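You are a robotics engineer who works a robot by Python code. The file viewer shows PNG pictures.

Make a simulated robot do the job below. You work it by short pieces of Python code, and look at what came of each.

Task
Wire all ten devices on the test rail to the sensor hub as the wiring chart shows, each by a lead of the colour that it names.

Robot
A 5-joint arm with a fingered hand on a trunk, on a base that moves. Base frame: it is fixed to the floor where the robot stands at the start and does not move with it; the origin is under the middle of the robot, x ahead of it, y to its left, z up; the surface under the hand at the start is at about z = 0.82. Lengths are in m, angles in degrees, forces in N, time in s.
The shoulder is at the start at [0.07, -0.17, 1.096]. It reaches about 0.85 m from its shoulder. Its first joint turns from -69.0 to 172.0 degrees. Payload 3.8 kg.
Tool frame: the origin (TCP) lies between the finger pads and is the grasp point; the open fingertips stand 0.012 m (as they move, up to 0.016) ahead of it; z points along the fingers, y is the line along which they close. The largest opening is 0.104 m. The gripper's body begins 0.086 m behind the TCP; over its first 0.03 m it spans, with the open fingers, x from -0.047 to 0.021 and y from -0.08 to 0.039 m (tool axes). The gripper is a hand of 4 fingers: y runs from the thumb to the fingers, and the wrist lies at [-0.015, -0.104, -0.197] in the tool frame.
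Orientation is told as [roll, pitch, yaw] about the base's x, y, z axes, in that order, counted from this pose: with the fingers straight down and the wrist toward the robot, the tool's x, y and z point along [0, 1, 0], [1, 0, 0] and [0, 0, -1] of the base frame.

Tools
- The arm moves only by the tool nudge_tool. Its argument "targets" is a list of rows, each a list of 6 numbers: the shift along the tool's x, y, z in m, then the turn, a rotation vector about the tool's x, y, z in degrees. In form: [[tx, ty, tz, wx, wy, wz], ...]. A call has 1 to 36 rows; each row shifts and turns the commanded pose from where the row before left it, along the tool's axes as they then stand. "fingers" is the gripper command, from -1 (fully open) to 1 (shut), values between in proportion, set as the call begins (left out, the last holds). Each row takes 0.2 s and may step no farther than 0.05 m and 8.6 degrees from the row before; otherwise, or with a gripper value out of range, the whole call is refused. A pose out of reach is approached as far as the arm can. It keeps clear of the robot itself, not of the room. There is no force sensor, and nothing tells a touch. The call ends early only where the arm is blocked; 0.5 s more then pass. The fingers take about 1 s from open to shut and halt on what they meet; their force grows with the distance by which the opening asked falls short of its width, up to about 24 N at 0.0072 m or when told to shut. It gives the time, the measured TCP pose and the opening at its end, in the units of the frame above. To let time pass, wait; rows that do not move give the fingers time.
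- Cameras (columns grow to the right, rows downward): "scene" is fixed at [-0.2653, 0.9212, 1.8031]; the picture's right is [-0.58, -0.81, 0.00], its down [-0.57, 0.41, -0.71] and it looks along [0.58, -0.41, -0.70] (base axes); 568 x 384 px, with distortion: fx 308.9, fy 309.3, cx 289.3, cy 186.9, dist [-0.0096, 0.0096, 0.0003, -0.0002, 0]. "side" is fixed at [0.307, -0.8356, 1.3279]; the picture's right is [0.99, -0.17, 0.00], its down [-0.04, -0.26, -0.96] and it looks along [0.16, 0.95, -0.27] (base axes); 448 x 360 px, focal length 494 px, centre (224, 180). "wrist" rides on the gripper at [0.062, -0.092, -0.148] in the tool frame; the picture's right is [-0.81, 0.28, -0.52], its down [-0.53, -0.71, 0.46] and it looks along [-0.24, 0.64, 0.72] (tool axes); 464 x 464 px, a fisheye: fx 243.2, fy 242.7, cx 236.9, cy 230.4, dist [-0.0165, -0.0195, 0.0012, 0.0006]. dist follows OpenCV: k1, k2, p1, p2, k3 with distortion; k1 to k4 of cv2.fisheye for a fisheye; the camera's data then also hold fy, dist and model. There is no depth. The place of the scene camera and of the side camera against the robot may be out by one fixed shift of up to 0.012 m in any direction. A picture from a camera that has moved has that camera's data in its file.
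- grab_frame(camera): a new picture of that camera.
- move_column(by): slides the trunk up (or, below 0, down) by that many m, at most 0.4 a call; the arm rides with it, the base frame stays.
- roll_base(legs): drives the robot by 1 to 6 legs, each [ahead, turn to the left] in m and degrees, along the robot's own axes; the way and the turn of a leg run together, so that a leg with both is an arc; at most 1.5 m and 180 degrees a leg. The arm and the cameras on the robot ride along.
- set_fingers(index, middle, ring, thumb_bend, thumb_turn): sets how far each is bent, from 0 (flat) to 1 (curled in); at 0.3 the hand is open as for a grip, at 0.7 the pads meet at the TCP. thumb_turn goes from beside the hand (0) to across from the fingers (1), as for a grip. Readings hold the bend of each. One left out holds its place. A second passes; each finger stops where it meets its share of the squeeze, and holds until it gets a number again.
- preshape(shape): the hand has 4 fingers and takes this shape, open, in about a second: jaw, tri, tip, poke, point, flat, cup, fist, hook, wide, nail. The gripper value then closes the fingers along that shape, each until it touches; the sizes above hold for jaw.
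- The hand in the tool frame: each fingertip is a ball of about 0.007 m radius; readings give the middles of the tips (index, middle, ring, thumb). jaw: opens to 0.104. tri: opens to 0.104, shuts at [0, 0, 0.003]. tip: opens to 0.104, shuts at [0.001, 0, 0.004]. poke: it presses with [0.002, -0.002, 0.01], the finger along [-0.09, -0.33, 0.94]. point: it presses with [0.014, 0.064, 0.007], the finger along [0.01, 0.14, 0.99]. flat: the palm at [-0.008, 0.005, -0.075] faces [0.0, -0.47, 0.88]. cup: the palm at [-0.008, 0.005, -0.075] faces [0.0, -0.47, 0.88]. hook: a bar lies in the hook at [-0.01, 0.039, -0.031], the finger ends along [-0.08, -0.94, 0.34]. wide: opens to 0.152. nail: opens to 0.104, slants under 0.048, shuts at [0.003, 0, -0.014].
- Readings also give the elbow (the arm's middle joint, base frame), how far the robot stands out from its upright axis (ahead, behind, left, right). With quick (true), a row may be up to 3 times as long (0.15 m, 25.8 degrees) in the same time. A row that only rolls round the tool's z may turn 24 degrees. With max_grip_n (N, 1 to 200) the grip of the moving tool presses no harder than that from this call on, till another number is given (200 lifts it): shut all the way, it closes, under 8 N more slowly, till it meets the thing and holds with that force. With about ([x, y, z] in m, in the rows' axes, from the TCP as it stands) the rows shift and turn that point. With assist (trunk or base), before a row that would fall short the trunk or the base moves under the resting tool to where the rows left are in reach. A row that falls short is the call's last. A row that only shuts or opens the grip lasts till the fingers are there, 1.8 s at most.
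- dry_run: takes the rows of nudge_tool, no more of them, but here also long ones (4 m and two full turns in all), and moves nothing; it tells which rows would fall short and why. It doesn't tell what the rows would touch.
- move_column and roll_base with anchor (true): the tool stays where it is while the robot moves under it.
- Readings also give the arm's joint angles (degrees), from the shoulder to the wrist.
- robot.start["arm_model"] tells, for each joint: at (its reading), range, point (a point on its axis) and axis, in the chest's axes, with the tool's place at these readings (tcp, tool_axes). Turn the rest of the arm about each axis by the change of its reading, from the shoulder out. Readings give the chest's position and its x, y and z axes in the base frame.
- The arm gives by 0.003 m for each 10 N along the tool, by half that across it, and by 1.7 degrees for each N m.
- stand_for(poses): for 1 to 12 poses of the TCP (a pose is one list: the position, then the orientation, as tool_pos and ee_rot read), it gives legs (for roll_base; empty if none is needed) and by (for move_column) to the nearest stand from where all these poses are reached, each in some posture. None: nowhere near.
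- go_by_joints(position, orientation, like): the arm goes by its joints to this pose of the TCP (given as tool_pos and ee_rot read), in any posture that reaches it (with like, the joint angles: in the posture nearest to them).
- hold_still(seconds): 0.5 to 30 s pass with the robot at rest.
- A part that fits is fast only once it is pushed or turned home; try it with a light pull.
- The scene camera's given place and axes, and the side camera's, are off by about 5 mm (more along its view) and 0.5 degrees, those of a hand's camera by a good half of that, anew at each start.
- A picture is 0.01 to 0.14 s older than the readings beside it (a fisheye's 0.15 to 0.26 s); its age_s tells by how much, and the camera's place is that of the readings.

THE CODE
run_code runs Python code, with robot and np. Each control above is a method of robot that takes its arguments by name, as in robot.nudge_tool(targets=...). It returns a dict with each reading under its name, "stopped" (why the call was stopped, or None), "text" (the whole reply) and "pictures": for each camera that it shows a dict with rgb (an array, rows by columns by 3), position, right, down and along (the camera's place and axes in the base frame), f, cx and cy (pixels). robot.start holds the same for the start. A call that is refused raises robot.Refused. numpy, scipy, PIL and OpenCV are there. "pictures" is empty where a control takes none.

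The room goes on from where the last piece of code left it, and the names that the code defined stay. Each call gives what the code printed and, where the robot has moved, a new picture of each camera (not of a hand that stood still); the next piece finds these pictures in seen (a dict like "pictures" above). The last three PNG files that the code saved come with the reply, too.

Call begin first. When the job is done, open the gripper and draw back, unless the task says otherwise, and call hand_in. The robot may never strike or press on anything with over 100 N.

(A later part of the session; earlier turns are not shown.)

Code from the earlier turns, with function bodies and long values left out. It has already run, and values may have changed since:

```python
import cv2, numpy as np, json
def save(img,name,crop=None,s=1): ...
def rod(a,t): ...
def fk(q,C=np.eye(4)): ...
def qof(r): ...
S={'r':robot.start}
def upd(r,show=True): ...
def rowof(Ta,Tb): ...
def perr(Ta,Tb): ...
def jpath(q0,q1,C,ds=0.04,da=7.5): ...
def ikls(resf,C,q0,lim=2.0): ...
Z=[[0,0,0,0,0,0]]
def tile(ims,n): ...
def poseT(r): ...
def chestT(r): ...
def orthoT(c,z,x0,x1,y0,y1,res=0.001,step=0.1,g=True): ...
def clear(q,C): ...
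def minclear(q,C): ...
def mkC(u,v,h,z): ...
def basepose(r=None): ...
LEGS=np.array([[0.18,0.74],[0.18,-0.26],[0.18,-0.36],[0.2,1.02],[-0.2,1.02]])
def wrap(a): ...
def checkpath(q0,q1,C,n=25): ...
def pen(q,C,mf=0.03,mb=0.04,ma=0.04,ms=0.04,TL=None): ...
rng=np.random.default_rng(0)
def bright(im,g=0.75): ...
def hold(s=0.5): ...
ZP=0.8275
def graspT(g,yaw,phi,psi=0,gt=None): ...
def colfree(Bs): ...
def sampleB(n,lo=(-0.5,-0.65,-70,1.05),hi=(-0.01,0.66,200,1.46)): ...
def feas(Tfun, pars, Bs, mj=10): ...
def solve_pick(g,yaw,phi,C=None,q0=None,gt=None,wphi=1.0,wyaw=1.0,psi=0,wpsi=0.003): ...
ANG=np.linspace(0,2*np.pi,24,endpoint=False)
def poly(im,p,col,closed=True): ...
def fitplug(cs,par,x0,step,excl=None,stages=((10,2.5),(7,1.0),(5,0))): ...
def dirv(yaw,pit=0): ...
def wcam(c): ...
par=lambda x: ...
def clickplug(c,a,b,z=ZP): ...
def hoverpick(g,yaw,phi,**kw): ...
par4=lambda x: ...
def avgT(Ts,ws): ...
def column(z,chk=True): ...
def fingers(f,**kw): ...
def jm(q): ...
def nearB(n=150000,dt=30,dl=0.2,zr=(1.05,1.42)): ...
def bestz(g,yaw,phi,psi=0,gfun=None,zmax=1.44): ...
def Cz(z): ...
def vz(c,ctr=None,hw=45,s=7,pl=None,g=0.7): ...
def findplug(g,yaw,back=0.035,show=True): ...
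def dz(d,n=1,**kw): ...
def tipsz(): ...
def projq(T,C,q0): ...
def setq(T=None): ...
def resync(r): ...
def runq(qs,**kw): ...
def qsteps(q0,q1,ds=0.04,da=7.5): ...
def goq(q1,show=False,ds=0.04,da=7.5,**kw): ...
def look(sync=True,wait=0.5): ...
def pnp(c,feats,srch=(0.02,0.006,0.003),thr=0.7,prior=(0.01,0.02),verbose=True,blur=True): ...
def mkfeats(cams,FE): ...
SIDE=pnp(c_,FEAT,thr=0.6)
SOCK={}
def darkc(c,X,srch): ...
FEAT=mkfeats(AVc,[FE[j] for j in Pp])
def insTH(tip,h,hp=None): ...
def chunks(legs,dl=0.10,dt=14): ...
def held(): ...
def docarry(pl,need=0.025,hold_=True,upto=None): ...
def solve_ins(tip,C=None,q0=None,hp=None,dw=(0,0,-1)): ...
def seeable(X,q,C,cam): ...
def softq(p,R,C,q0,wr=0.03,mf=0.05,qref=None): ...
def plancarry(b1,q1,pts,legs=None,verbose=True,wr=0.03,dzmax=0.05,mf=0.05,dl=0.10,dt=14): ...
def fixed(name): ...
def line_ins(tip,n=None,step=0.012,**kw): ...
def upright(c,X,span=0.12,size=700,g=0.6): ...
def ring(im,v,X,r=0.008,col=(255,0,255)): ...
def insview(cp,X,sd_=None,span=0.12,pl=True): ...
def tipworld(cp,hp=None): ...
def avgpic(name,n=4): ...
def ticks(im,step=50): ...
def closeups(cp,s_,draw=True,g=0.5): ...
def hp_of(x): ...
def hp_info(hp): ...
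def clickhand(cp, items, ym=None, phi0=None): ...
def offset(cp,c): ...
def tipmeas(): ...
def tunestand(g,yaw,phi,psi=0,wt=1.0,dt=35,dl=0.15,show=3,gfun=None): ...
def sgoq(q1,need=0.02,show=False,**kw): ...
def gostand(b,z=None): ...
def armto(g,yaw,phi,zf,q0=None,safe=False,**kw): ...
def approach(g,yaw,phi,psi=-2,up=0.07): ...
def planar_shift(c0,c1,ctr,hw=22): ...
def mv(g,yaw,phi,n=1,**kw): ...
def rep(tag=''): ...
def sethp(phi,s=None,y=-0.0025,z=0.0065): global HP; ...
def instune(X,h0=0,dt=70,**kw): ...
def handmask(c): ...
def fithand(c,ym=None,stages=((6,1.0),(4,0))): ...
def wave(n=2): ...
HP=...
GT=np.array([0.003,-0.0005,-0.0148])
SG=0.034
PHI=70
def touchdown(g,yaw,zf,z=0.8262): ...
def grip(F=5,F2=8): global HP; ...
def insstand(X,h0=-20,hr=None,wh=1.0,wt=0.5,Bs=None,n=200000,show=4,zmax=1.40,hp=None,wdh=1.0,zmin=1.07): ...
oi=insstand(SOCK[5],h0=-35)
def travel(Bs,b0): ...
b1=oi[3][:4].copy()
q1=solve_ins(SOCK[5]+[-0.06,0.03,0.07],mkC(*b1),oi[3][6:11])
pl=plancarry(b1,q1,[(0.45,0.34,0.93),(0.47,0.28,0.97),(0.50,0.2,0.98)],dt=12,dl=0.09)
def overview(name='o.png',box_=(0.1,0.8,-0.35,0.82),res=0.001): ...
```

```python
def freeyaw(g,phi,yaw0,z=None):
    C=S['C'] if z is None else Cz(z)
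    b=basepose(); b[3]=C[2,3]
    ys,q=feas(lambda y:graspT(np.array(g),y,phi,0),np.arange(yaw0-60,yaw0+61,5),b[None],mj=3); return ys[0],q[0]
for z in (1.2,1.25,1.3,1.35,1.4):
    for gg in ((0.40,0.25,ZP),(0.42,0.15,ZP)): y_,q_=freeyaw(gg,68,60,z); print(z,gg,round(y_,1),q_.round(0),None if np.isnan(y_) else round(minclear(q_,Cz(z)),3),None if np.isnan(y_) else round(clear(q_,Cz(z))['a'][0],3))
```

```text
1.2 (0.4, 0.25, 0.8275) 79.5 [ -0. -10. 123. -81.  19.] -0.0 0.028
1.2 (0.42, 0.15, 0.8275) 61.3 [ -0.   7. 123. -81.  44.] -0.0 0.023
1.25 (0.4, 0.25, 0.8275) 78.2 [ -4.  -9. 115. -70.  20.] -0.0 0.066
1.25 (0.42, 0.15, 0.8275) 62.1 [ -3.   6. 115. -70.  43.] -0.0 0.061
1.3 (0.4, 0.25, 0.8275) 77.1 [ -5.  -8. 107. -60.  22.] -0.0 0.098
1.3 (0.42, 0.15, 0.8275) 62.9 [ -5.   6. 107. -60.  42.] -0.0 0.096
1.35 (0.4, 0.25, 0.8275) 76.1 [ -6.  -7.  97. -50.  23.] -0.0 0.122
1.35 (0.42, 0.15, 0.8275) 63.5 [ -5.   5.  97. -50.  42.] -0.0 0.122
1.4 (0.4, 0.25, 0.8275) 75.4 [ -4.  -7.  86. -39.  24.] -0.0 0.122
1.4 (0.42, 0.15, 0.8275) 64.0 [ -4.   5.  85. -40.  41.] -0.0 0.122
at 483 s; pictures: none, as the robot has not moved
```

```python
def layat(g,yaw,phi,q0=None,hgt=0.06):
    g=np.array([g[0],g[1],ZP]); q,T,e,cst=solve_pick(g+[0,0,hgt],yaw,phi,q0=q0); print('lay',q.round(0),e.round(1)); sgoq(q,0.03,ds=0.025,da=6)
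    e=mv(g+[0,0,0.012],yaw,phi,5); robot.nudge_tool(targets=Z,fingers=1.0,max_grip_n=5); e=mv(g+[0,0,0.0005],yaw,phi,5); hold(); return g
g=np.array([0.40,0.25,ZP]); yaw,q0=freeyaw(g,75,60); g=layat(g,yaw,75,q0)
c=look(False); sethp(75,0.036,-0.001,-0.015); hp,im=fithand(c); ims=[im]
fingers(0.47); ims.append(vz(look(False),hw=32,s=6)); mv(g+[0,0,0.04],yaw,75,3); mv(g+[0,0,0.04]-0.035*dirv(yaw),yaw,75,2)
g,yaw=findplug(g,yaw); save(tile(ims,2),'a.png')
```

```text
lay [  5.  -8. 112. -88.  14.] [10.2 -0.   0. ]
hand fit tip [ 0.036  -0.0026 -0.0122] phi 79.5 skew 0.0 pinch at s=0.0356 y=-0.0026 z=-0.0187 rms 7.5 tips z -0.0141 -0.0152 sep 0.0220
open 0.0302 tips [[0.0029, 0.0231, -0.0136], [-0.0095, -0.004, -0.0461]] [0.0023, -0.0215, -0.0146]
  cmd-tool off [-1.7381  0.6101 -3.9771  0.2074  0.0805 -0.0473]
plug [ 0.3933  0.252  76.4864] rms 11.8
at 496 s; pictures: scene, wrist, side, p.png, a.png
```

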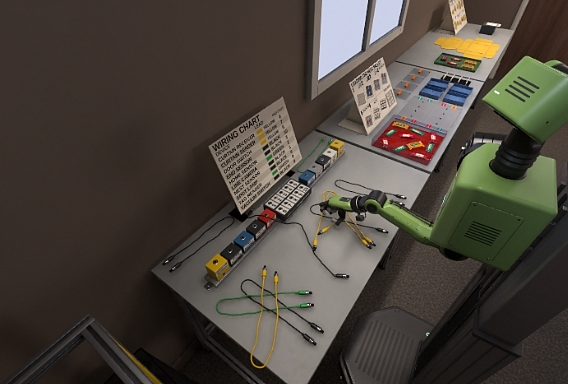

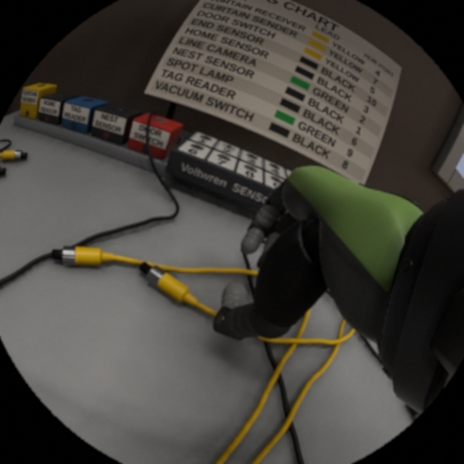

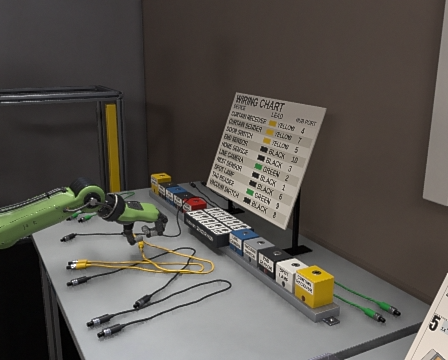

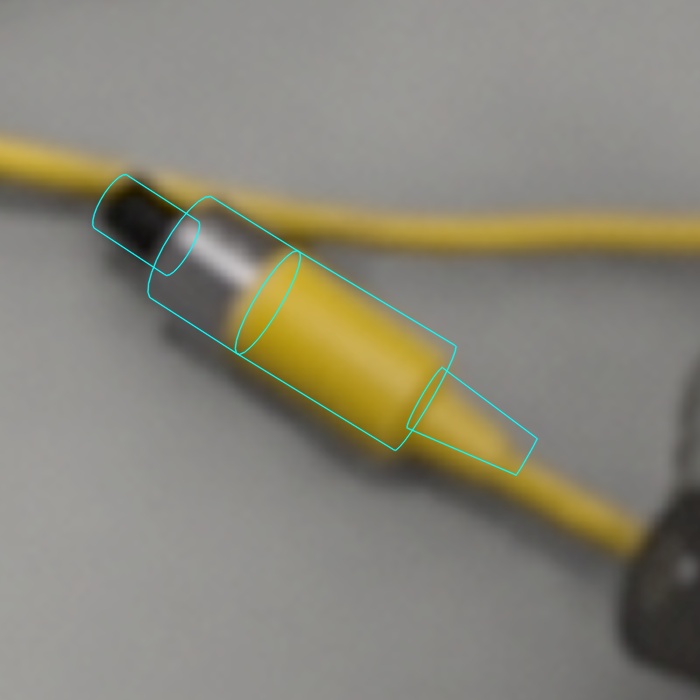

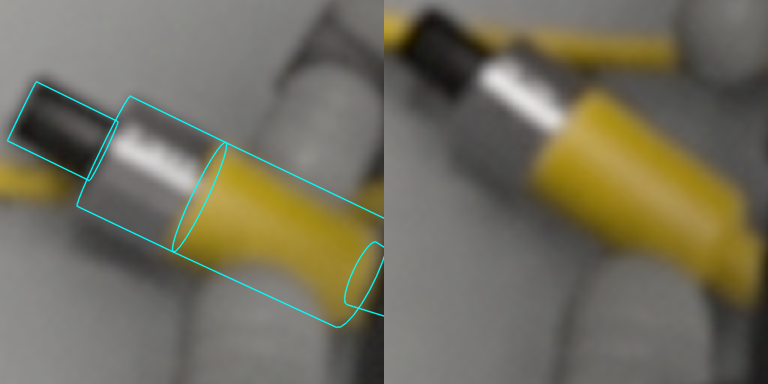

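```python
c=look()
def footprint(c,g,yaw,span=0.07,z=0.823,op=0.021):
    im=bright(orthoT(c,z,g[0]-span,g[0]+span,g[1]-span,g[1]+span,span/300,0.02)); res=span/300
    f=lambda p:np.c_[(g[1]+span-p[:,1])/res,(g[0]+span-p[:,0])/res]
    T=graspT(g,yaw,PHI)
    for p,r in (((0.003,op,-0.0145),0.007),((0.003,-op,-0.0145),0.007),((0.003,-op-0.021,-0.018),0.008)):
        X=(T@np.r_[p,1])[:3]; poly(im,f(X+r*np.c_[np.cos(ANG),np.sin(ANG),0*ANG]),(255,0,255))
    return im
save(footprint(c,g,yaw),'a.png')
```

```text
at 497 s; pictures: scene, wrist, side, a.png
```

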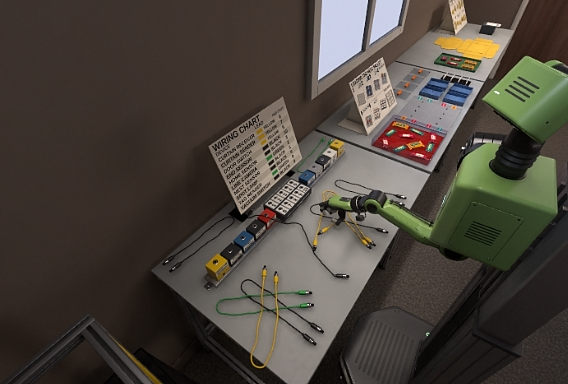

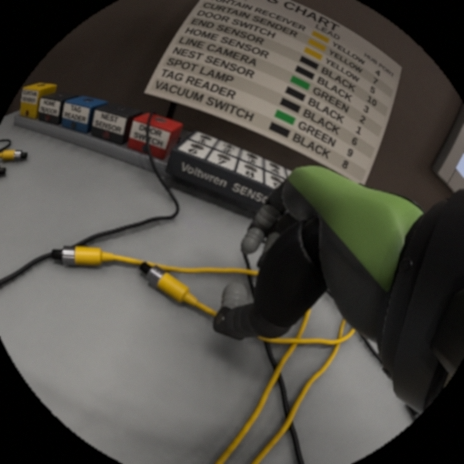

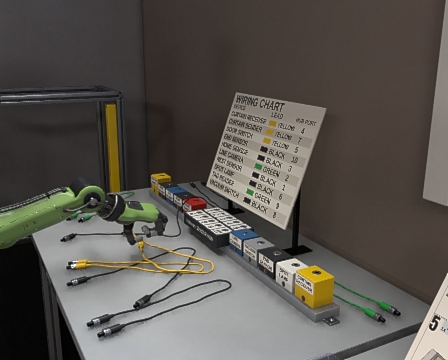

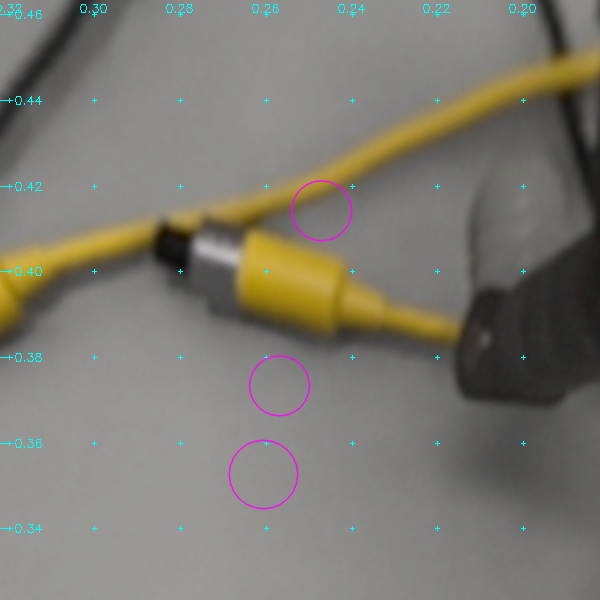

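```python
def touchdown(g,yaw,z=0.8268,lat=0.0,zf=None):
    if zf is None: zf,q0=bestz(g,yaw,PHI,0)
    n=np.cross(dirv(yaw),[0,0,1.])*lat
    if zf+0.03>S['C'][2,3]: column(min(zf+0.03,1.485),False)
    e=armto(g+n,yaw,PHI,zf); column(zf+0.014,False); c=look()
    x,e_=fitplug([c],par,[g[0],g[1],yaw],[0.0004,0.0004,1.5],handmask(c),stages=((4,0),)); print('refit',(x[:2]-g[:2])*1000,x[2]-yaw,'rms %.1f'%e_)
    if np.linalg.norm(x[:2]-g[:2])<0.003 and abs(x[2]-yaw)<5: g=np.array([x[0],x[1],ZP])*0.7+0.3*g; yaw=(x[2]+yaw)/2
    e=mv([g[0]+n[0],g[1]+n[1],z],yaw,PHI,4); hold(); print('psi %.1f'%e[0],'tips',tipsz(),'lag',perr(S['Tc'],poseT(S['r']))[:3].round(1)); return g,yaw
PHI=63; print(freeyaw(g,PHI,60))
g,yaw=touchdown(g,yaw,lat=-0.0025); ims=[grip(5,14)]
b=basepose(); zf=1.31
column(S['C'][2,3]+0.04,False); column(max(zf,S['C'][2,3]-0.0),False); print(S['C'][2,3])
qa=S['q'].copy(); qb=solve_ins(np.array([0.47,0.19,0.90]),q0=np.array([-5,0,115,-40,-70.])); print(qa,qb,checkpath(qa,qb,S['C']))
```

```text
(np.float64(71.60810276227942), array([ -8.6436,  -8.73  , 107.0889, -54.3734,  27.9362]))
z 1.122 psi -0.1 [  5. -11. 134. -95.  24.]
armto q [-11.  -18.3 135.4 -59.3   7.4] e [-23.8  -0.    0. ] cost 0.00
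COLUMN time: 499.4
tool_pos: [0.3141, 0.3529, 0.8236]
ee_rot: [18.6, -17.6, 10.8]
opening: 0.028
shape: nail
bend: [0.7, 0.93, 0.95, 0.5, 1.0]
fingertips: [[0.0022, 0.0213, -0.0129], [-0.0095, -0.004, -0.0461], [-0.0249, -0.0071, -0.0542], [0.0013, -0.0227, -0.0141]]
joint angles: [-8.9, -9.4, 0.0, 126.2, 
  cmd-tool off [ 3.7717  2.4792 -0.3323  0.0372  1.0085  0.3739]
refit [-2.695   4.8087] -7.776346892667732 rms 18.4
psi -10.1 tips [0.841  0.8584 0.8585 0.8304] lag [  8.3 -16.7  10.5]
open 0.0001 tips [[0.0041, 0.0042, -0.0135], [-0.0088, -0.004, -0.0492]] [0.003, -0.0123, -0.0153]
  cmd-tool off [-8.4727 16.4225 -5.1667  3.332   5.844  -0.0759]
hand fit tip [ 0.0334 -0.004   0.002 ] phi 81.9 skew 0.0 pinch at s=0.0327 y=-0.0040 z=-0.0026 rms 10.5 tips z -0.0134 -0.0153 sep 0.0167
opening 0.0001
1.3098
[-11.2435 -10.3177 125.6374 -56.303   16.1131] [ -9.7572 -12.1295 105.576  -12.1621 -97.1502] 0.018885458220501264
at 508 s; pictures: scene, wrist, side
```

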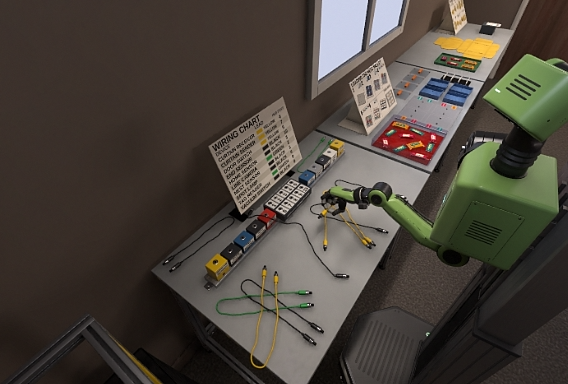

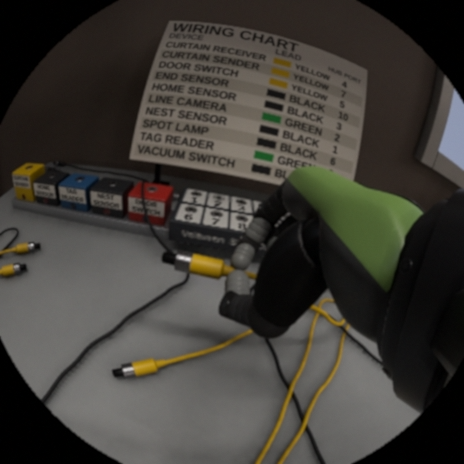

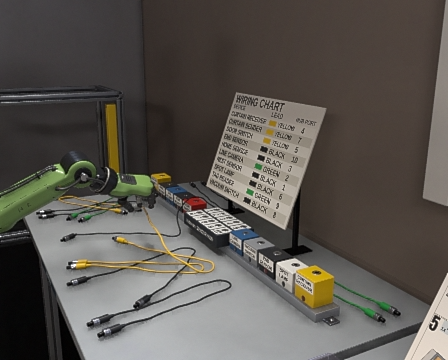

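```python
class Abort(Exception): pass
def run_poses(Ts,show=False,check=True,**kw):
    Tp=S['Tc']; rows=[]
    for T in Ts:
        rows.append([float(x) for x in rowof(Tp,T)]); Tp=T
    for i in range(0,len(rows),36):
        if check:
            d=robot.dry_run(targets=rows[i:i+36])['text']
            if not d.startswith('every row'): raise Abort('dry run: '+d[:260])
        r=robot.nudge_tool(targets=rows[i:i+36],**kw); kw={}
        upd(r,False); S['Tc']=Ts[min(i+36,len(rows))-1].copy()
        if r['stopped']:
            resync(r); raise Abort('STOPPED '+str(r['stopped'])+r['text'][-300:])
    return r
def runq(qs,tol=0.006,**kw):
    r=run_poses([fk(q,S['C']) for q in qs],False,**kw); S['q']=np.array(qs[-1],float)
    e=perr(S['Tc'],poseT(r)); dzc=chestT(r)[2,3]-S['C'][2,3]
    if np.linalg.norm(e[:3])>tol*1000 or np.linalg.norm(e[3:])>1.5:
        hold(); e=perr(S['Tc'],poseT(S['r']))
        if np.linalg.norm(e[:3])>tol*1000 or np.linalg.norm(e[3:])>1.5:
            print('pose error',e.round(1),'q cmd',S['q'].round(1),'q is',qof(S['r']))
            if minclear(qof(S['r']),chestT(S['r']))>0.03: resync(S['r'])
            raise Abort('pose error')
    if abs(dzc)>0.0035: print('trunk moved',dzc); resync(r)
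    return r
def column(z,chk=True):
    z=min(z,1.484); dz=z-S['C'][2,3]
    if abs(dz)<0.0005: return
    b=basepose(); Cn=mkC(*b[:3],z); cl=clear(qof(S['r']),Cn)
    if dz<0:
        if min(cl['f'][0],cl['b'][0],cl['a'][0])<(0.02 if chk else 0.0) or min(cl['b'][0],cl['a'][0])<0.012: raise Abort('column clearance %s'%cl)
    d=dz
    while abs(d)>1e-6:
        s=float(np.clip(d,-0.39,0.39)); r=robot.move_column(by=s); d-=s
        if r['stopped']: resync(r); raise Abort('COLUMN '+str(r['stopped']))
    upd(r,False); S['C']=S['C'].copy(); S['C'][2,3]+=dz; S['Tc']=S['Tc'].copy(); S['Tc'][2,3]+=dz
    S['C']=avgT([S['C'],chestT(r)],[1,1])
def bestz(g,yaw,phi,psi=0,gfun=None,zmax=1.44,zmin=1.10):
    b=basepose(); zs=np.arange(zmin,zmax,0.004); Bs=np.tile(b,(len(zs),1)); Bs[:,3]=zs
    ps,q=feas(lambda s:(gfun or graspT)(np.array(g),yaw,phi,s),psi+np.linspace(-12,12,13),Bs,mj=4)
    s=np.abs(ps-psi)-0.4*np.minimum(jm(q),15)+8*np.abs(zs+0.04-b[3]); s[np.isnan(s)]=99
    for k in np.argsort(s):
        if s[k]>98: break
        c=clear(q[k],mkC(*Bs[k]))
        if c['a'][0]>0.05 and c['s']>0.04:
            print('z %.3f psi %.1f'%(zs[k],ps[k]),q[k].round(0))
            if abs(ps[k]-psi)>5: raise Abort('psi too large here')
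            return zs[k],q[k]
    raise Abort('no trunk height')
def armto(g,yaw,phi,zf,q0=None,safe=True,pmax=14,**kw):
    q,T,e,cst=solve_pick(np.array(g,float),yaw,phi,C=Cz(zf),q0=S['q'] if q0 is None else q0,**kw)
    if cst>1 or abs(e[0])>pmax: raise Abort('armto q %s e %s cost %.2f'%(q.round(1),e.round(1),cst))
    if minclear(q,S['C'])<0.004: raise Abort('armto clearance %s'%clear(q,S['C']))
    sgoq(q,0.04); return e
resync(S['r']); print(clear(np.array([-11,-18.3,135.4,-59.3,7.4]),S['C'])['s'],clear(np.array([-9,-9.4,126.2,-56,16]),S['C'])['s'])
for qq in ([-11,-18,135,-59,7],[-11,-14,130,-57,12],[0,-15,120,-57,12],[10,-18,100,-57,12],[20,-20,80,-57,12]):
    Ts,rows=jpath(S['q'],np.array(qq,float),S['C']); print(qq,'%.3f'%clear(np.array(qq,float),S['C'])['s'],robot.dry_run(targets=rows.tolist())['text'][:200].split('\n')[0])
s=overview(box_=(0.1,0.7,-0.15,0.5),res=0.0008)
```

```text
0.010246284181976886 0.022528150876430147
[-11, -18, 135, -59, 7] 0.011 would fall short: row 1, 2 (row 1: the arm would meet the robot's body; short by 0.037 m and 4.0 degrees; no clear posture reaches the last pose from here; it does with the base -0.1 m ahead and 0.0 t
[-11, -14, 130, -57, 12] 0.016 would fall short: row 1 (row 1: the arm would meet the robot's body; short by 0.038 m and 4.0 degrees; no clear posture reaches the last pose from here; it does with the base -0.1 m ahead and 0.0 to t
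[0, -15, 120, -57, 12] 0.015 would fall short: row 1, 2, 3 (row 1: the arm would meet the robot's body; short by 0.028 m and 2.0 degrees; no clear posture reaches the last pose from here; it does with the base -0.2 m ahead and 0.
[10, -18, 100, -57, 12] 0.010 would fall short: row 1, 2, 3, 4 (row 1: the arm would meet the robot's body; short by 0.036 m and 2.0 degrees; no clear posture reaches the last pose from here; with assist the robot looks for a plac
[20, -20, 80, -57, 12] 0.025 would fall short: row 1, 2, 3, 4, 5, 6 (row 1: the arm would meet the robot's body; short by 0.038 m and 3.0 degrees; no clear posture reaches the last pose from here; it does with the base -0.1 m ahe
at 508 s; pictures: scene, wrist, side, o.png
```

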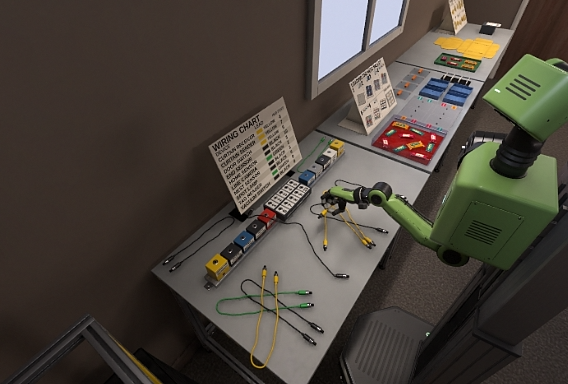

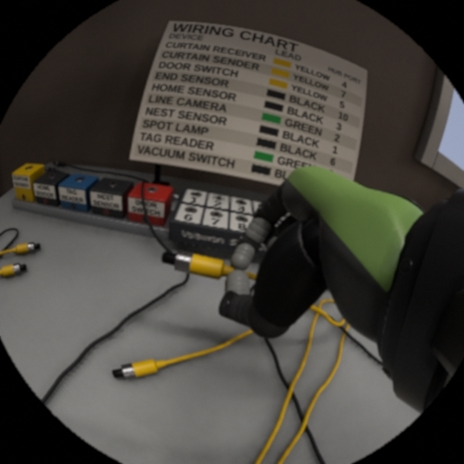

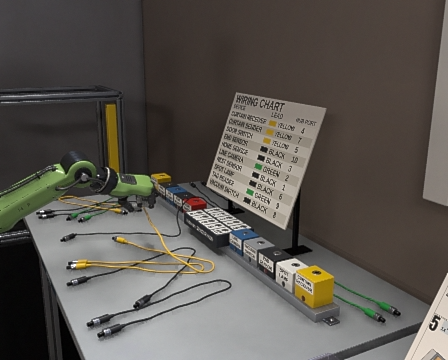

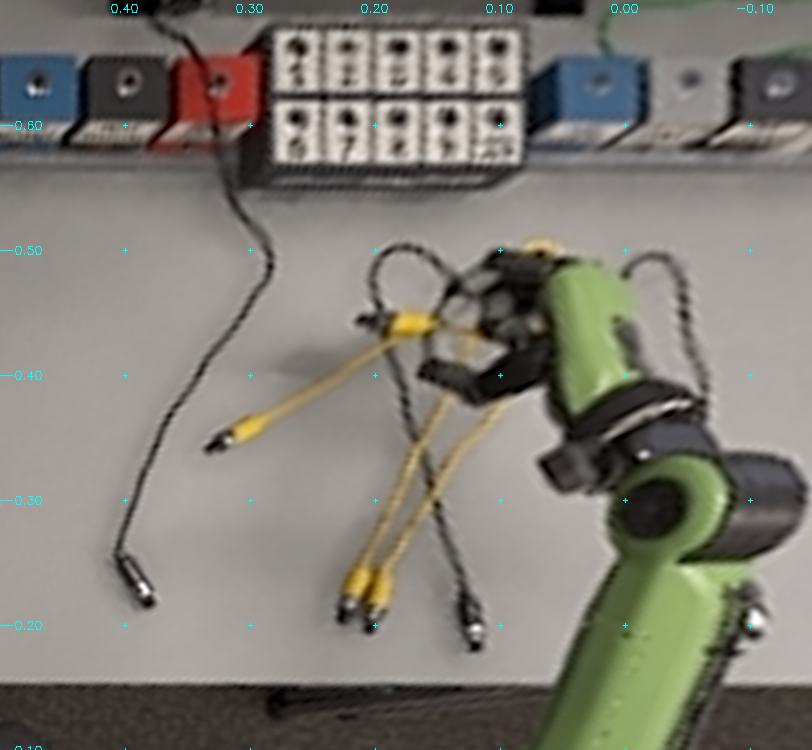

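```python
PHI=70
q,T,e,cst=solve_pick(np.array([0.455,0.215,ZP+0.05]),72,75,q0=S['q']); print(q,e,clear(q,S['C'])); sgoq(q,0.03,ds=0.025)
mv([0.455,0.215,ZP+0.003],72,75,5); fingers(0.47,max_grip_n=5); column(S['C'][2,3]+0.07,False)
def common(g,yaw,X,hr,h0=None,phi=None,n=250000,show=5,wt=0.4,psi=0,dpsi=3,Bs=None,turn=(0,),wh=0.3):
    phi=phi or PHI; h0=np.mean(hr) if h0 is None else h0; g=np.array(g,float)
    d=np.array([np.sin(np.radians(phi+4)),0,np.cos(np.radians(phi+4))]); hp=dict(tip=GT+SG*d,d=d)
    Bs=sampleB(n,lo=(-0.5,-0.65,-50,1.1),hi=(-0.01,0.66,200,1.42)) if Bs is None else Bs
    ps,qp=feas(lambda s:graspT(g,yaw,phi,s),psi+np.linspace(-dpsi,dpsi,3),Bs,mj=9); m=~np.isnan(ps); Bs,ps,qp=Bs[m],ps[m],qp[m]; cand=[]
    for tn in turn:
      for z in np.arange(1.08,1.43,0.04):
        B3=Bs.copy(); B3[:,3]=z; B3[:,2]+=tn
        hs,qi=feas(lambda h:insTH(X+[0,0,-0.01],h,hp),np.linspace(hr[0],hr[1],5),B3,mj=10); m=np.where(~np.isnan(hs))[0]
        if not len(m): continue
        h2,_=feas(lambda h:insTH(X+[0,0,0.03],h,hp),np.arange(hr[0]-15,hr[1]+16,5),B3[m],mj=8)
        for k,hh in zip(m,h2):
            if not np.isnan(hh): cand.append(np.r_[Bs[k],ps[k],qp[k],tn,z,hs[k],hh-hs[k],qi[k]])
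    if not cand: print('no common stand',len(Bs)); return []
    cand=np.array(cand)
    s=np.abs(cand[:,4]-psi)+wh*np.abs(cand[:,12]-h0)+0.7*np.abs(cand[:,13])-np.minimum(jm(cand[:,5:10]),18)-np.minimum(jm(cand[:,14:19]),18)+wt*travel(cand[:,:4],basepose())+np.abs(cand[:,10])*0.15+2*(cand[:,10]!=0)+10*np.abs(cand[:,11]-cand[:,3]); out=[]
    for k in np.argsort(s)[:400]:
        r=cand[k]; c1=clear(r[5:10],mkC(*r[:4])); C2=mkC(r[0],r[1],r[2]+r[10],r[11]); c2=clear(r[14:19],C2)
        if min(c1['a'][0],c2['a'][0])>0.06 and min(c1['s'],c2['s'])>0.045 and colfree(np.r_[r[:2],r[2]+r[10],0])>0.05:
            out.append(np.r_[r,s[k]+(3 if seeable(X+[0,0,-0.006],r[14:19],C2,SIDE)<0.005 else 0)])
        if len(out)>=30: break
    out=np.array(out)
    if not len(out): print('no clear common stand'); return []
    out=out[np.argsort(out[:,-1])][:show]
    for r in out: print('base',r[:4].round(2),'psi %.1f'%r[4],r[5:10].round(0),'| turn %d z %.2f h %.0f dh %.1f'%tuple(r[10:14]),r[14:19].round(0),'s %.1f'%r[19])
    return out
s=overview(box_=(0.15,0.6,0.0,0.5),res=0.0008)
g=np.array([0.362,0.295,ZP]); yaw=117
oc=common(g,yaw,SOCK[5],(-10,20),10)
print(); common((0.255,0.428,ZP),185,SOCK[3],(-40,-30)); print(); common((0.255,0.428,ZP),185,SOCK[3],(-40,-30),turn=(-15,-30,-45))
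```

```text
[ 13.3026  -2.2212  99.6875 -87.0826  29.889 ] [14.6831 -0.0031  0.0021] {'f': (np.float64(0.03343751431635181), 'hub'), 'b': (np.float64(0.07090784974536767), 'hub'), 'a': (np.float64(0.1033002313938865), 'table'), 's': np.float64(0.03871812921363997)}
open 0.0329 tips [[0.003, 0.0238, -0.0149], [-0.0091, -0.0048, -0.0469]] [0.0027, -0.0219, -0.0154]
base [-0.17  0.23 53.    1.24] psi -0.1 [-48.  82. 116. -27. 115.] | turn 0 z 1.28 h 12 dh 6.6 [-11.  60.  44.  43. -19.] s -26.3
base [-0.2  -0.19 52.16  1.18] psi 0.0 [ 43.   0.  62. -63.  32.] | turn 0 z 1.16 h -5 dh -0.7 [ 48.  21.  46. -18. -66.] s -25.3
base [-0.2  -0.21 54.79  1.21] psi 0.1 [ 43.   2.  56. -57.  34.] | turn 0 z 1.16 h -4 dh -0.8 [ 46.  23.  47. -19. -64.] s -25.2
base [-0.18 -0.19 55.26  1.23] psi -0.8 [ 36.   3.  64. -58.  34.] | turn 0 z 1.20 h -3 dh -1.0 [ 39.  24.  51. -16. -61.] s -24.9
base [-0.19 -0.16 49.27  1.25] psi 0.5 [ 36.  -2.  61. -56.  30.] | turn 0 z 1.20 h -5 dh -0.7 [ 41.  19.  50. -16. -65.] s -24.8

no common stand 93

base [ -0.18  -0.14 120.89   1.25] psi 0.0 [-48.  77.  52.  37. 109.] | turn -30 z 1.08 h -33 dh -4.0 [ -3.  78.  70. -65.  12.] s -18.2
base [ -0.19  -0.07 106.09   1.23] psi -2.4 [-48.  85.  73.  26. 105.] | turn -15 z 1.16 h -37 dh -9.2 [-22.  78.  69. -64.  32.] s -16.7
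base [ -0.29   0.02 112.48   1.27] psi -0.6 [-50.  70.  43.  52.  96.] | turn -30 z 1.08 h -36 dh -4.7 [  1.  77.  54. -45.   7.] s -16.3
base [ -0.17  -0.07 112.68   1.27] psi -1.0 [-49.  77.  68.  26. 103.] | turn -30 z 1.08 h -31 dh -4.7 [ -7.  79.  83. -68.  14.] s -16.2
base [ -0.27  -0.04 115.38   1.25] psi 0.5 [-50.  73.  43.  50. 101.] | turn -30 z 1.08 h -34 dh -4.6 [  0.  77.  55. -46.   8.] s -16.2
at 514 s; pictures: scene, wrist, side, o.png
```

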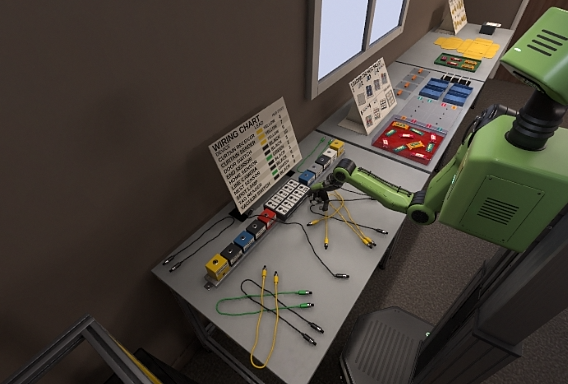

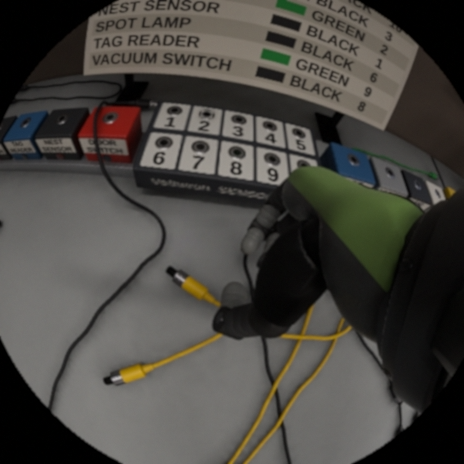

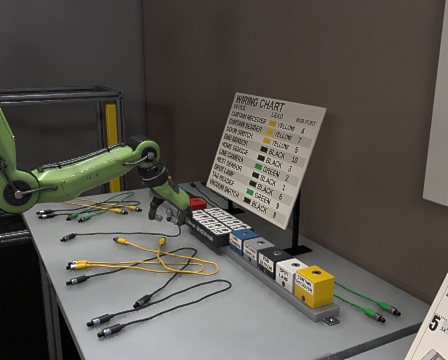

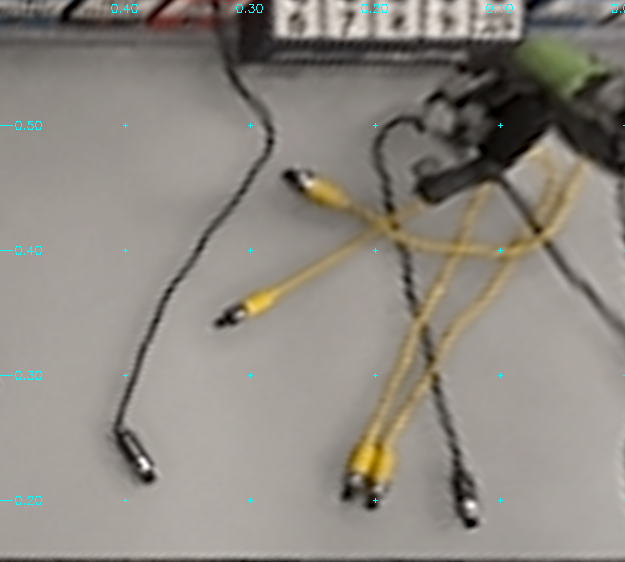

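```python
def turnB(dt=40,n=8000,dl=0.0):
    b=basepose(); B1=np.tile(b,(n,1)); L=rng.uniform(-dl,dl,n); B1[:,0]+=L*np.cos(np.radians(b[2])); B1[:,1]+=L*np.sin(np.radians(b[2])); B1[:,2]+=rng.uniform(-dt,dt,n); B1[:,3]=rng.uniform(1.1,1.42,n)
    d=np.min(np.linalg.norm(B1[:,None,:2]-LEGS[None],axis=2),1)
    return B1[(colfree(B1)>0.05)&(d>0.37)&(B1[:,0]<-0.01)]
g,yaw=findplug([0.443,0.238],60)
oc=common(g,yaw,SOCK[5],(-45,-15),-30,Bs=turnB(dl=0.1),show=3)
print(); oc2=common(g,yaw,SOCK[5],(-45,-15),-30,show=3)
```

```text
plug [ 0.4464  0.2426 60.308 ] rms 5.4
base [-0.17  0.28 32.85  1.25] psi -0.0 [ -0.  29. 105. -74.  78.] | turn 0 z 1.32 h -24 dh -0.4 [ 15.  34.  55.   2. -46.] s -31.6
base [-0.17  0.28 32.85  1.25] psi -0.0 [ -0.  29. 105. -74.  78.] | turn 0 z 1.28 h -24 dh -1.2 [ 12.  38.  65.  -7. -43.] s -31.6
base [-0.17  0.28 32.85  1.25] psi -0.0 [ -0.  29. 105. -74.  78.] | turn 0 z 1.24 h -25 dh -2.1 [ 11.  41.  74. -15. -39.] s -31.5

base [-0.25  0.25 34.39  1.25] psi 0.2 [ 14.  26.  88. -70.  72.] | turn 0 z 1.24 h -30 dh -1.3 [ 33.  33.  46.  -8. -52.] s -32.8
base [-0.22  0.28 29.48  1.25] psi -0.0 [ 10.  24.  94. -70.  69.] | turn 0 z 1.28 h -31 dh -0.9 [ 30.  30.  45.  -3. -54.] s -32.8
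base [-0.22  0.28 29.48  1.25] psi -0.0 [ 10.  24.  94. -70.  69.] | turn 0 z 1.24 h -31 dh -1.4 [ 28.  32.  56. -12. -52.] s -32.6
at 515 s; pictures: scene, wrist, side, p.png
```

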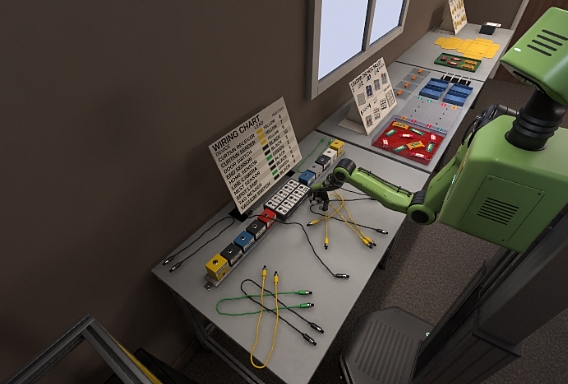

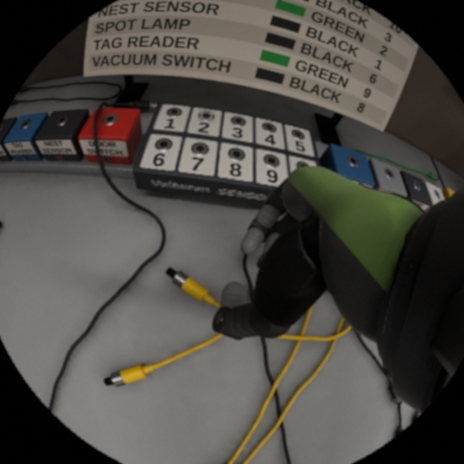

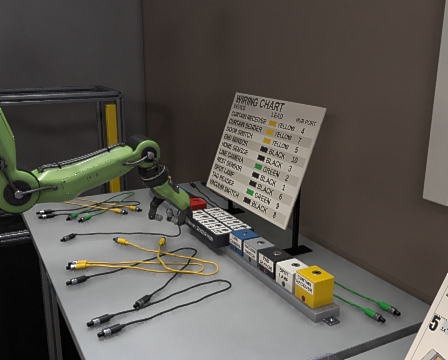

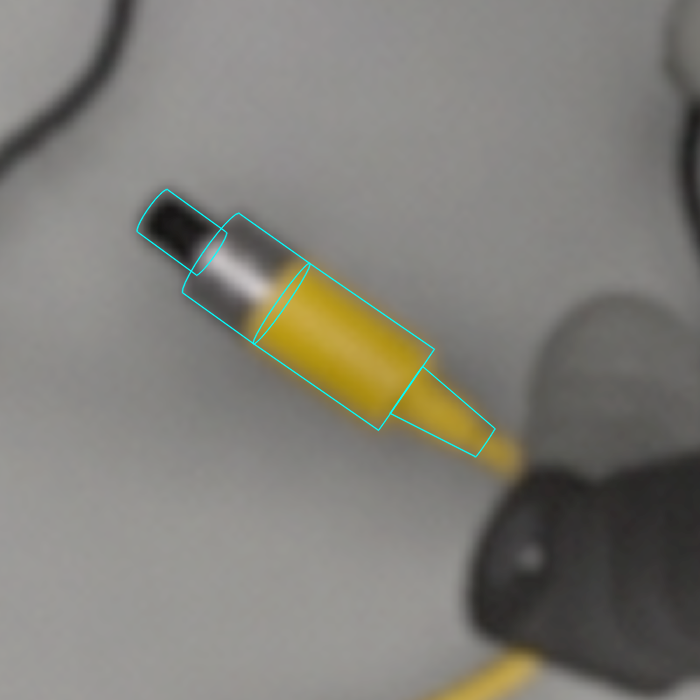

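```python
def approach(g,yaw,phi,psi=0,up=0.08):
    zf,q0=bestz(g,yaw,phi,psi); zt=min(zf+up,1.484)
    if zt>S['C'][2,3]: column(zt)
    armto(g-0.035*dirv(yaw),yaw,phi,zf,q0,pmax=25); column(zf+0.04,False)
    return zf
def touchdown(g,yaw,zf=None,z=0.8268,lat=0.0):
    zf,q0=bestz(g,yaw,PHI,0)
    n=np.cross(dirv(yaw),[0,0,1.])*lat
    if zf+0.03>S['C'][2,3]: column(zf+0.03,False)
    e=armto(g+n,yaw,PHI,zf,q0,pmax=6); column(zf+0.014,False); c=look()
    x,e_=fitplug([c],par,[g[0],g[1],yaw],[0.0004,0.0004,1.5],handmask(c),stages=((4,0),)); print('refit',((x[:2]-g[:2])*1000).round(1),round(x[2]-yaw,1),'rms %.1f'%e_)
    if np.linalg.norm(x[:2]-g[:2])<0.003 and abs(x[2]-yaw)<5: g=np.array([x[0],x[1],ZP])*0.7+0.3*g; yaw=(x[2]+yaw)/2
    e=mv([g[0]+n[0],g[1]+n[1],z],yaw,PHI,4); hold(); print('psi %.1f'%e[0],'tips',tipsz()[[0,3]],'lag',perr(S['Tc'],poseT(S['r']))[:3].round(1)); return g,yaw
def grip(F=5,F2=10,lift=0.015):
    global HP
    fingers(1.0,max_grip_n=F); hold(0.5); column(S['C'][2,3]+lift,False); robot.nudge_tool(targets=Z,fingers=1.0,max_grip_n=F2)
    sethp(PHI,SG+0.002,-0.001,-0.015); c=look(); HP,im=fithand(c); print('opening',S['r']['opening'])
    if not held(): save(vz(c),'a.png'); raise Abort('not held')
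    return im
def pinchw(): return (S['Tc']@np.r_[HP['tip']-0.035*HP['d'],1])[:3]
def swingplan(p1,d1=(0,0,-1),t0=0,t1=1,n=16,p0=None,d0=None,q=None,C=None,bulge=(0,0,0)):
    C=S['C'] if C is None else C; p0=pinchw() if p0 is None else np.array(p0); d0=S['Tc'][:3,:3]@HP['d'] if d0 is None else np.array(d0); d1=np.array(d1,float); p1=np.array(p1,float)
    ax=np.cross(d0,d1); an=np.arctan2(np.linalg.norm(ax),d0@d1); ax/=np.linalg.norm(ax)+1e-12; q=S['q'] if q is None else q; qs=[]; mc=9
    for t in np.linspace(t0,t1,n+1)[1:]:
        d=rod(ax,an*t)@d0; p=p0+(p1-p0)*t+np.array(bulge)*np.sin(np.pi*t); qp=q
        q,_=ikls(lambda T,q:np.r_[(T[:3,:3]@(HP['tip']-0.035*HP['d'])+T[:3,3]-p)*1000,(T[:3,:3]@HP['d']-d)*(100 if t==1 else 25),(q-qp)*(0.0 if t==1 else 0.08),pen(q,C,0.02,0.02,0.04,0.04)*(0 if t==1 else 2000)],C,q,4)
        qs.append(q); mc=min(mc,minclear(q,C))
    return qs,mc
def runlist(qs,ds=0.03,da=7,**kw):
    out=[]; q=S['q']
    for qn in qs: out+=qsteps(q,qn,ds,da); q=qn
    return runq(out,**kw)
PHI=66
gostand(oc[0][:3]); zf=approach(g,yaw,PHI); g,yaw=findplug(g,yaw,show=False); g,yaw=touchdown(g,yaw); ims=[grip(5,12)]
column(max(1.30,S['C'][2,3]+0.04))
qs,mc=swingplan([0.50,0.18,0.95]); print(mc,np.array(qs)[3::4].round(0))
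if mc>0.02:
    for k in range(4):
        runlist(qs[4*k:4*k+4]); c=look(False); hp,im=fithand(c); HP=hp; ims.append(im)
    hold(4); c=look(); HP,im=fithand(c); ims.append(im)
save(tile(ims,3),'a.png')
```

```text
legs [[-0.09, 0.0], [0.0, 27.652]] clear 0.084 free 0.093 end [-0.1705  0.28   32.8274]
t 519.6 stop None tcp [0.4548 0.4247 1.1971] open 0.029 q [ 20.4   9.9 124.8 -70.4  -0.1] chest [-0.1708  0.2789  1.3779] hd 32.85
z 1.268 psi 0.1 [ -2.  29. 103. -66.  81.]
plug [ 0.4475  0.2419 62.7928] rms 8.6
z 1.300 psi 0.0 [ -3.  27.  97. -59.  78.]
refit [-0.1 -0.7] 0.6 rms 7.8
psi 0.6 tips [0.8282 0.8291] lag [0.7 0.7 1.8]
open 0.0166 tips [[0.0037, 0.0133, -0.0142], [-0.0091, -0.0048, -0.0469]] [0.0026, -0.0157, -0.0153]
hand fit tip [ 0.033  -0.0014  0.0001] phi 63.3 skew 0.0 pinch at s=0.0358 y=-0.0014 z=-0.0160 rms 9.2 tips z -0.0132 -0.0154 sep 0.0243
opening 0.0099
0.04168307062072194 [[  11.   25.   88.  -83.   62.]
 [  39.   24.   49. -104.   58.]
 [  53.   26.   24. -101.   65.]
 [  59.   27.   15. -108.   89.]]
hand fit tip [ 0.0334 -0.0013 -0.0005] phi 67.1 skew 0.0 pinch at s=0.0352 y=-0.0013 z=-0.0142 rms 6.3 tips z -0.0139 -0.0154 sep 0.0245
hand fit tip [ 0.0339 -0.0013 -0.0015] phi 70.6 skew 0.0 pinch at s=0.0349 y=-0.0013 z=-0.0130 rms 8.3 tips z -0.0139 -0.0154 sep 0.0245
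hand fit tip [ 0.0337 -0.0013 -0.0004] phi 67.1 skew 0.0 pinch at s=0.0355 y=-0.0013 z=-0.0142 rms 7.9 tips z -0.0139 -0.0154 sep 0.0245
hand fit tip [ 0.0338 -0.0013 -0.0009] phi 68.7 skew 0.0 pinch at s=0.0352 y=-0.0013 z=-0.0137 rms 6.8 tips z -0.0139 -0.0154 sep 0.0245
hand fit tip [ 0.0338 -0.0013 -0.0009] phi 68.7 skew 0.0 pinch at s=0.0352 y=-0.0013 z=-0.0137 rms 7.5 tips z -0.0139 -0.0154 sep 0.0245
at 546 s; pictures: scene, wrist, side, a.png
```

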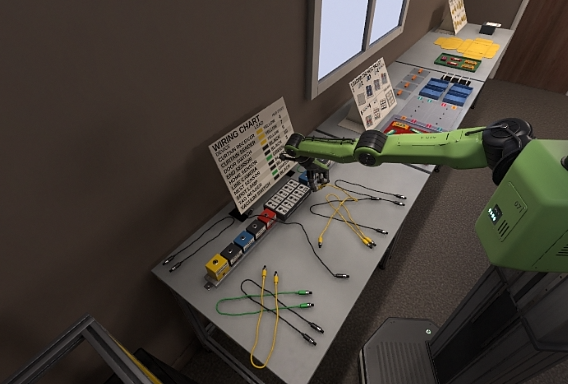

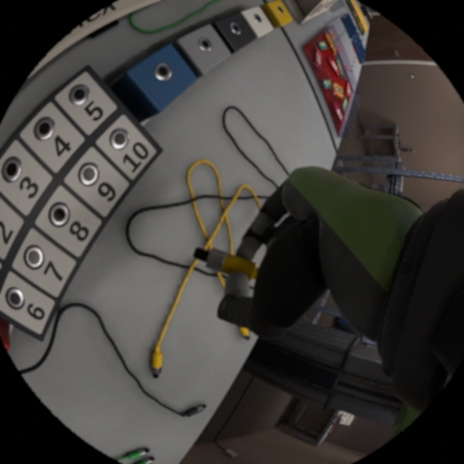

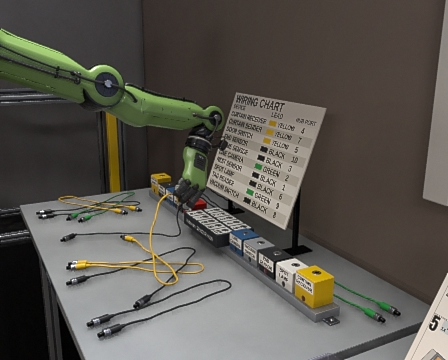

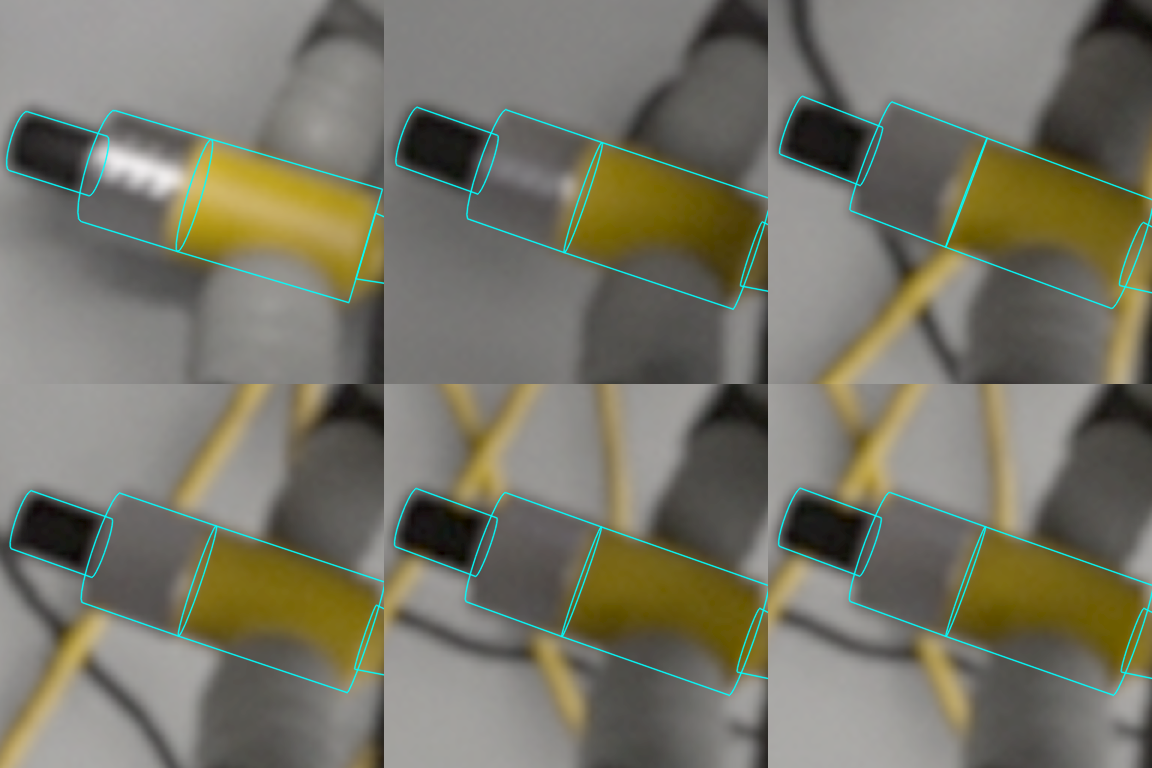

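```python
PC=np.array([0.003,0,-0.015])
def transit(q1,via=None,n=14,C=None,q0=None,mf=0.03,verbose=True,wq=6e-4):
    C=S['C'] if C is None else C; q0=S['q'] if q0 is None else q0
    pts=np.array([(fk(q0,C)@np.r_[PC,1])[:3]]+[np.array(v,float) for v in (via or [])]+[(fk(q1,C)@np.r_[PC,1])[:3]])
    cum=np.r_[0,np.cumsum(np.linalg.norm(np.diff(pts,axis=0),axis=1)+1e-3)]; cum/=cum[-1]; qs=[]; q=q0.copy(); mc=9; ms=9
    for t in np.arange(1,n+1)/n:
        p=np.array([np.interp(t,cum,pts[:,i]) for i in range(3)]); qr=q0+(q1-q0)*t; qp=q
        q=q1.copy() if t==1 else ikls(lambda T,q:np.r_[(T[:3,:3]@PC+T[:3,3]-p),pen(q,C,mf,0.035,0.05,0.045)*6,(q-qp)*2e-4,(q-qr)*wq]*100,C,q,4)[0]
        qs.append(q)
        for qq in (q,(q+qp)/2):
            c=clear(qq,C); mc=min(mc,c['f'][0],c['b'][0],c['a'][0]); ms=min(ms,c['s'])
    if verbose:
        for q in qs[1::3]+[qs[-1]]: T=fk(q,C); print('  ',q.round(0),(T@np.r_[PC,1])[:3].round(2),'d',(T[:3,:3]@HP['d']).round(1),'z',T[:3,2].round(1))
    print('transit clear %.3f self %.3f'%(mc,ms)); return qs,min(mc,ms-0.015)
q1=solve_ins(SOCK[5]+[-0.10,0.02,0.06],q0=oc[0][14:19]); print(q1)
qs,mc=transit(q1,[(0.46,0.2,0.97)])
if mc>0.025:
    runlist(qs); line_ins(SOCK[5]+[-0.02,0.0,0.04]); line_ins(SOCK[5]+[0,0,0.02]); c=look(); print(clear(S['q'],S['C']),S['r']['opening'])
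    cp=pnp(c,FEAT,(0.006,0.003),prior=(0.002,0.004)); s_=avgpic('side'); cp['rgb']=avgpic('wrist')['rgb']
    hp,im=fithand(cp); vs,ims=closeups(cp,s_); save(tile(ims,2),'a.png')
```

```text
[ -7.7594  42.6801  87.7353 -10.2316 -32.2681]
   [  56.   27.   21. -110.   70.] [0.47 0.19 0.96] d [ 0.5  0.4 -0.8] z [-0.6  0.3 -0.7]
   [  49.   26.   38. -111.   41.] [0.47 0.2  0.97] d [ 0.1  0.7 -0.7] z [-0.7  0.  -0.7]
   [ 16.  30.  91. -86.  17.] [0.49 0.19 0.97] d [-0.1  0.7 -0.7] z [-0.1 -0.4 -0.9]
   [ -6.  41.  96. -33.  -5.] [0.51 0.18 0.97] d [-0.2  0.4 -0.9] z [ 0.7 -0.3 -0.7]
   [ -8.  43.  88. -10. -32.] [0.53 0.16 0.97] d [-0.  0. -1.] z [ 0.9 -0.2 -0.4]
   [ -8.  43.  88. -10. -32.] [0.53 0.16 0.97] d [-0.  0. -1.] z [ 0.9 -0.2 -0.4]
transit clear 0.073 self 0.151
{'f': (np.float64(0.017439647454095777), 'chart'), 'b': (np.float64(0.0634659251940878), 'hub'), 'a': (np.float64(0.12188790924116459), 'hub'), 's': np.float64(0.1599832937506946)} 0.01
pnp n 29 inl 29 med 0.10 corr [-0.51 -0.49 -1.64  0.03 -0.08 -0.02]
hand fit tip [ 0.0348 -0.0013 -0.0028] phi 72.4 skew 0.0 pinch at s=0.0355 y=-0.0013 z=-0.0136 rms 6.4 tips z -0.0139 -0.0154 sep 0.0245
at 557 s; pictures: scene, wrist, side, a.png
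```

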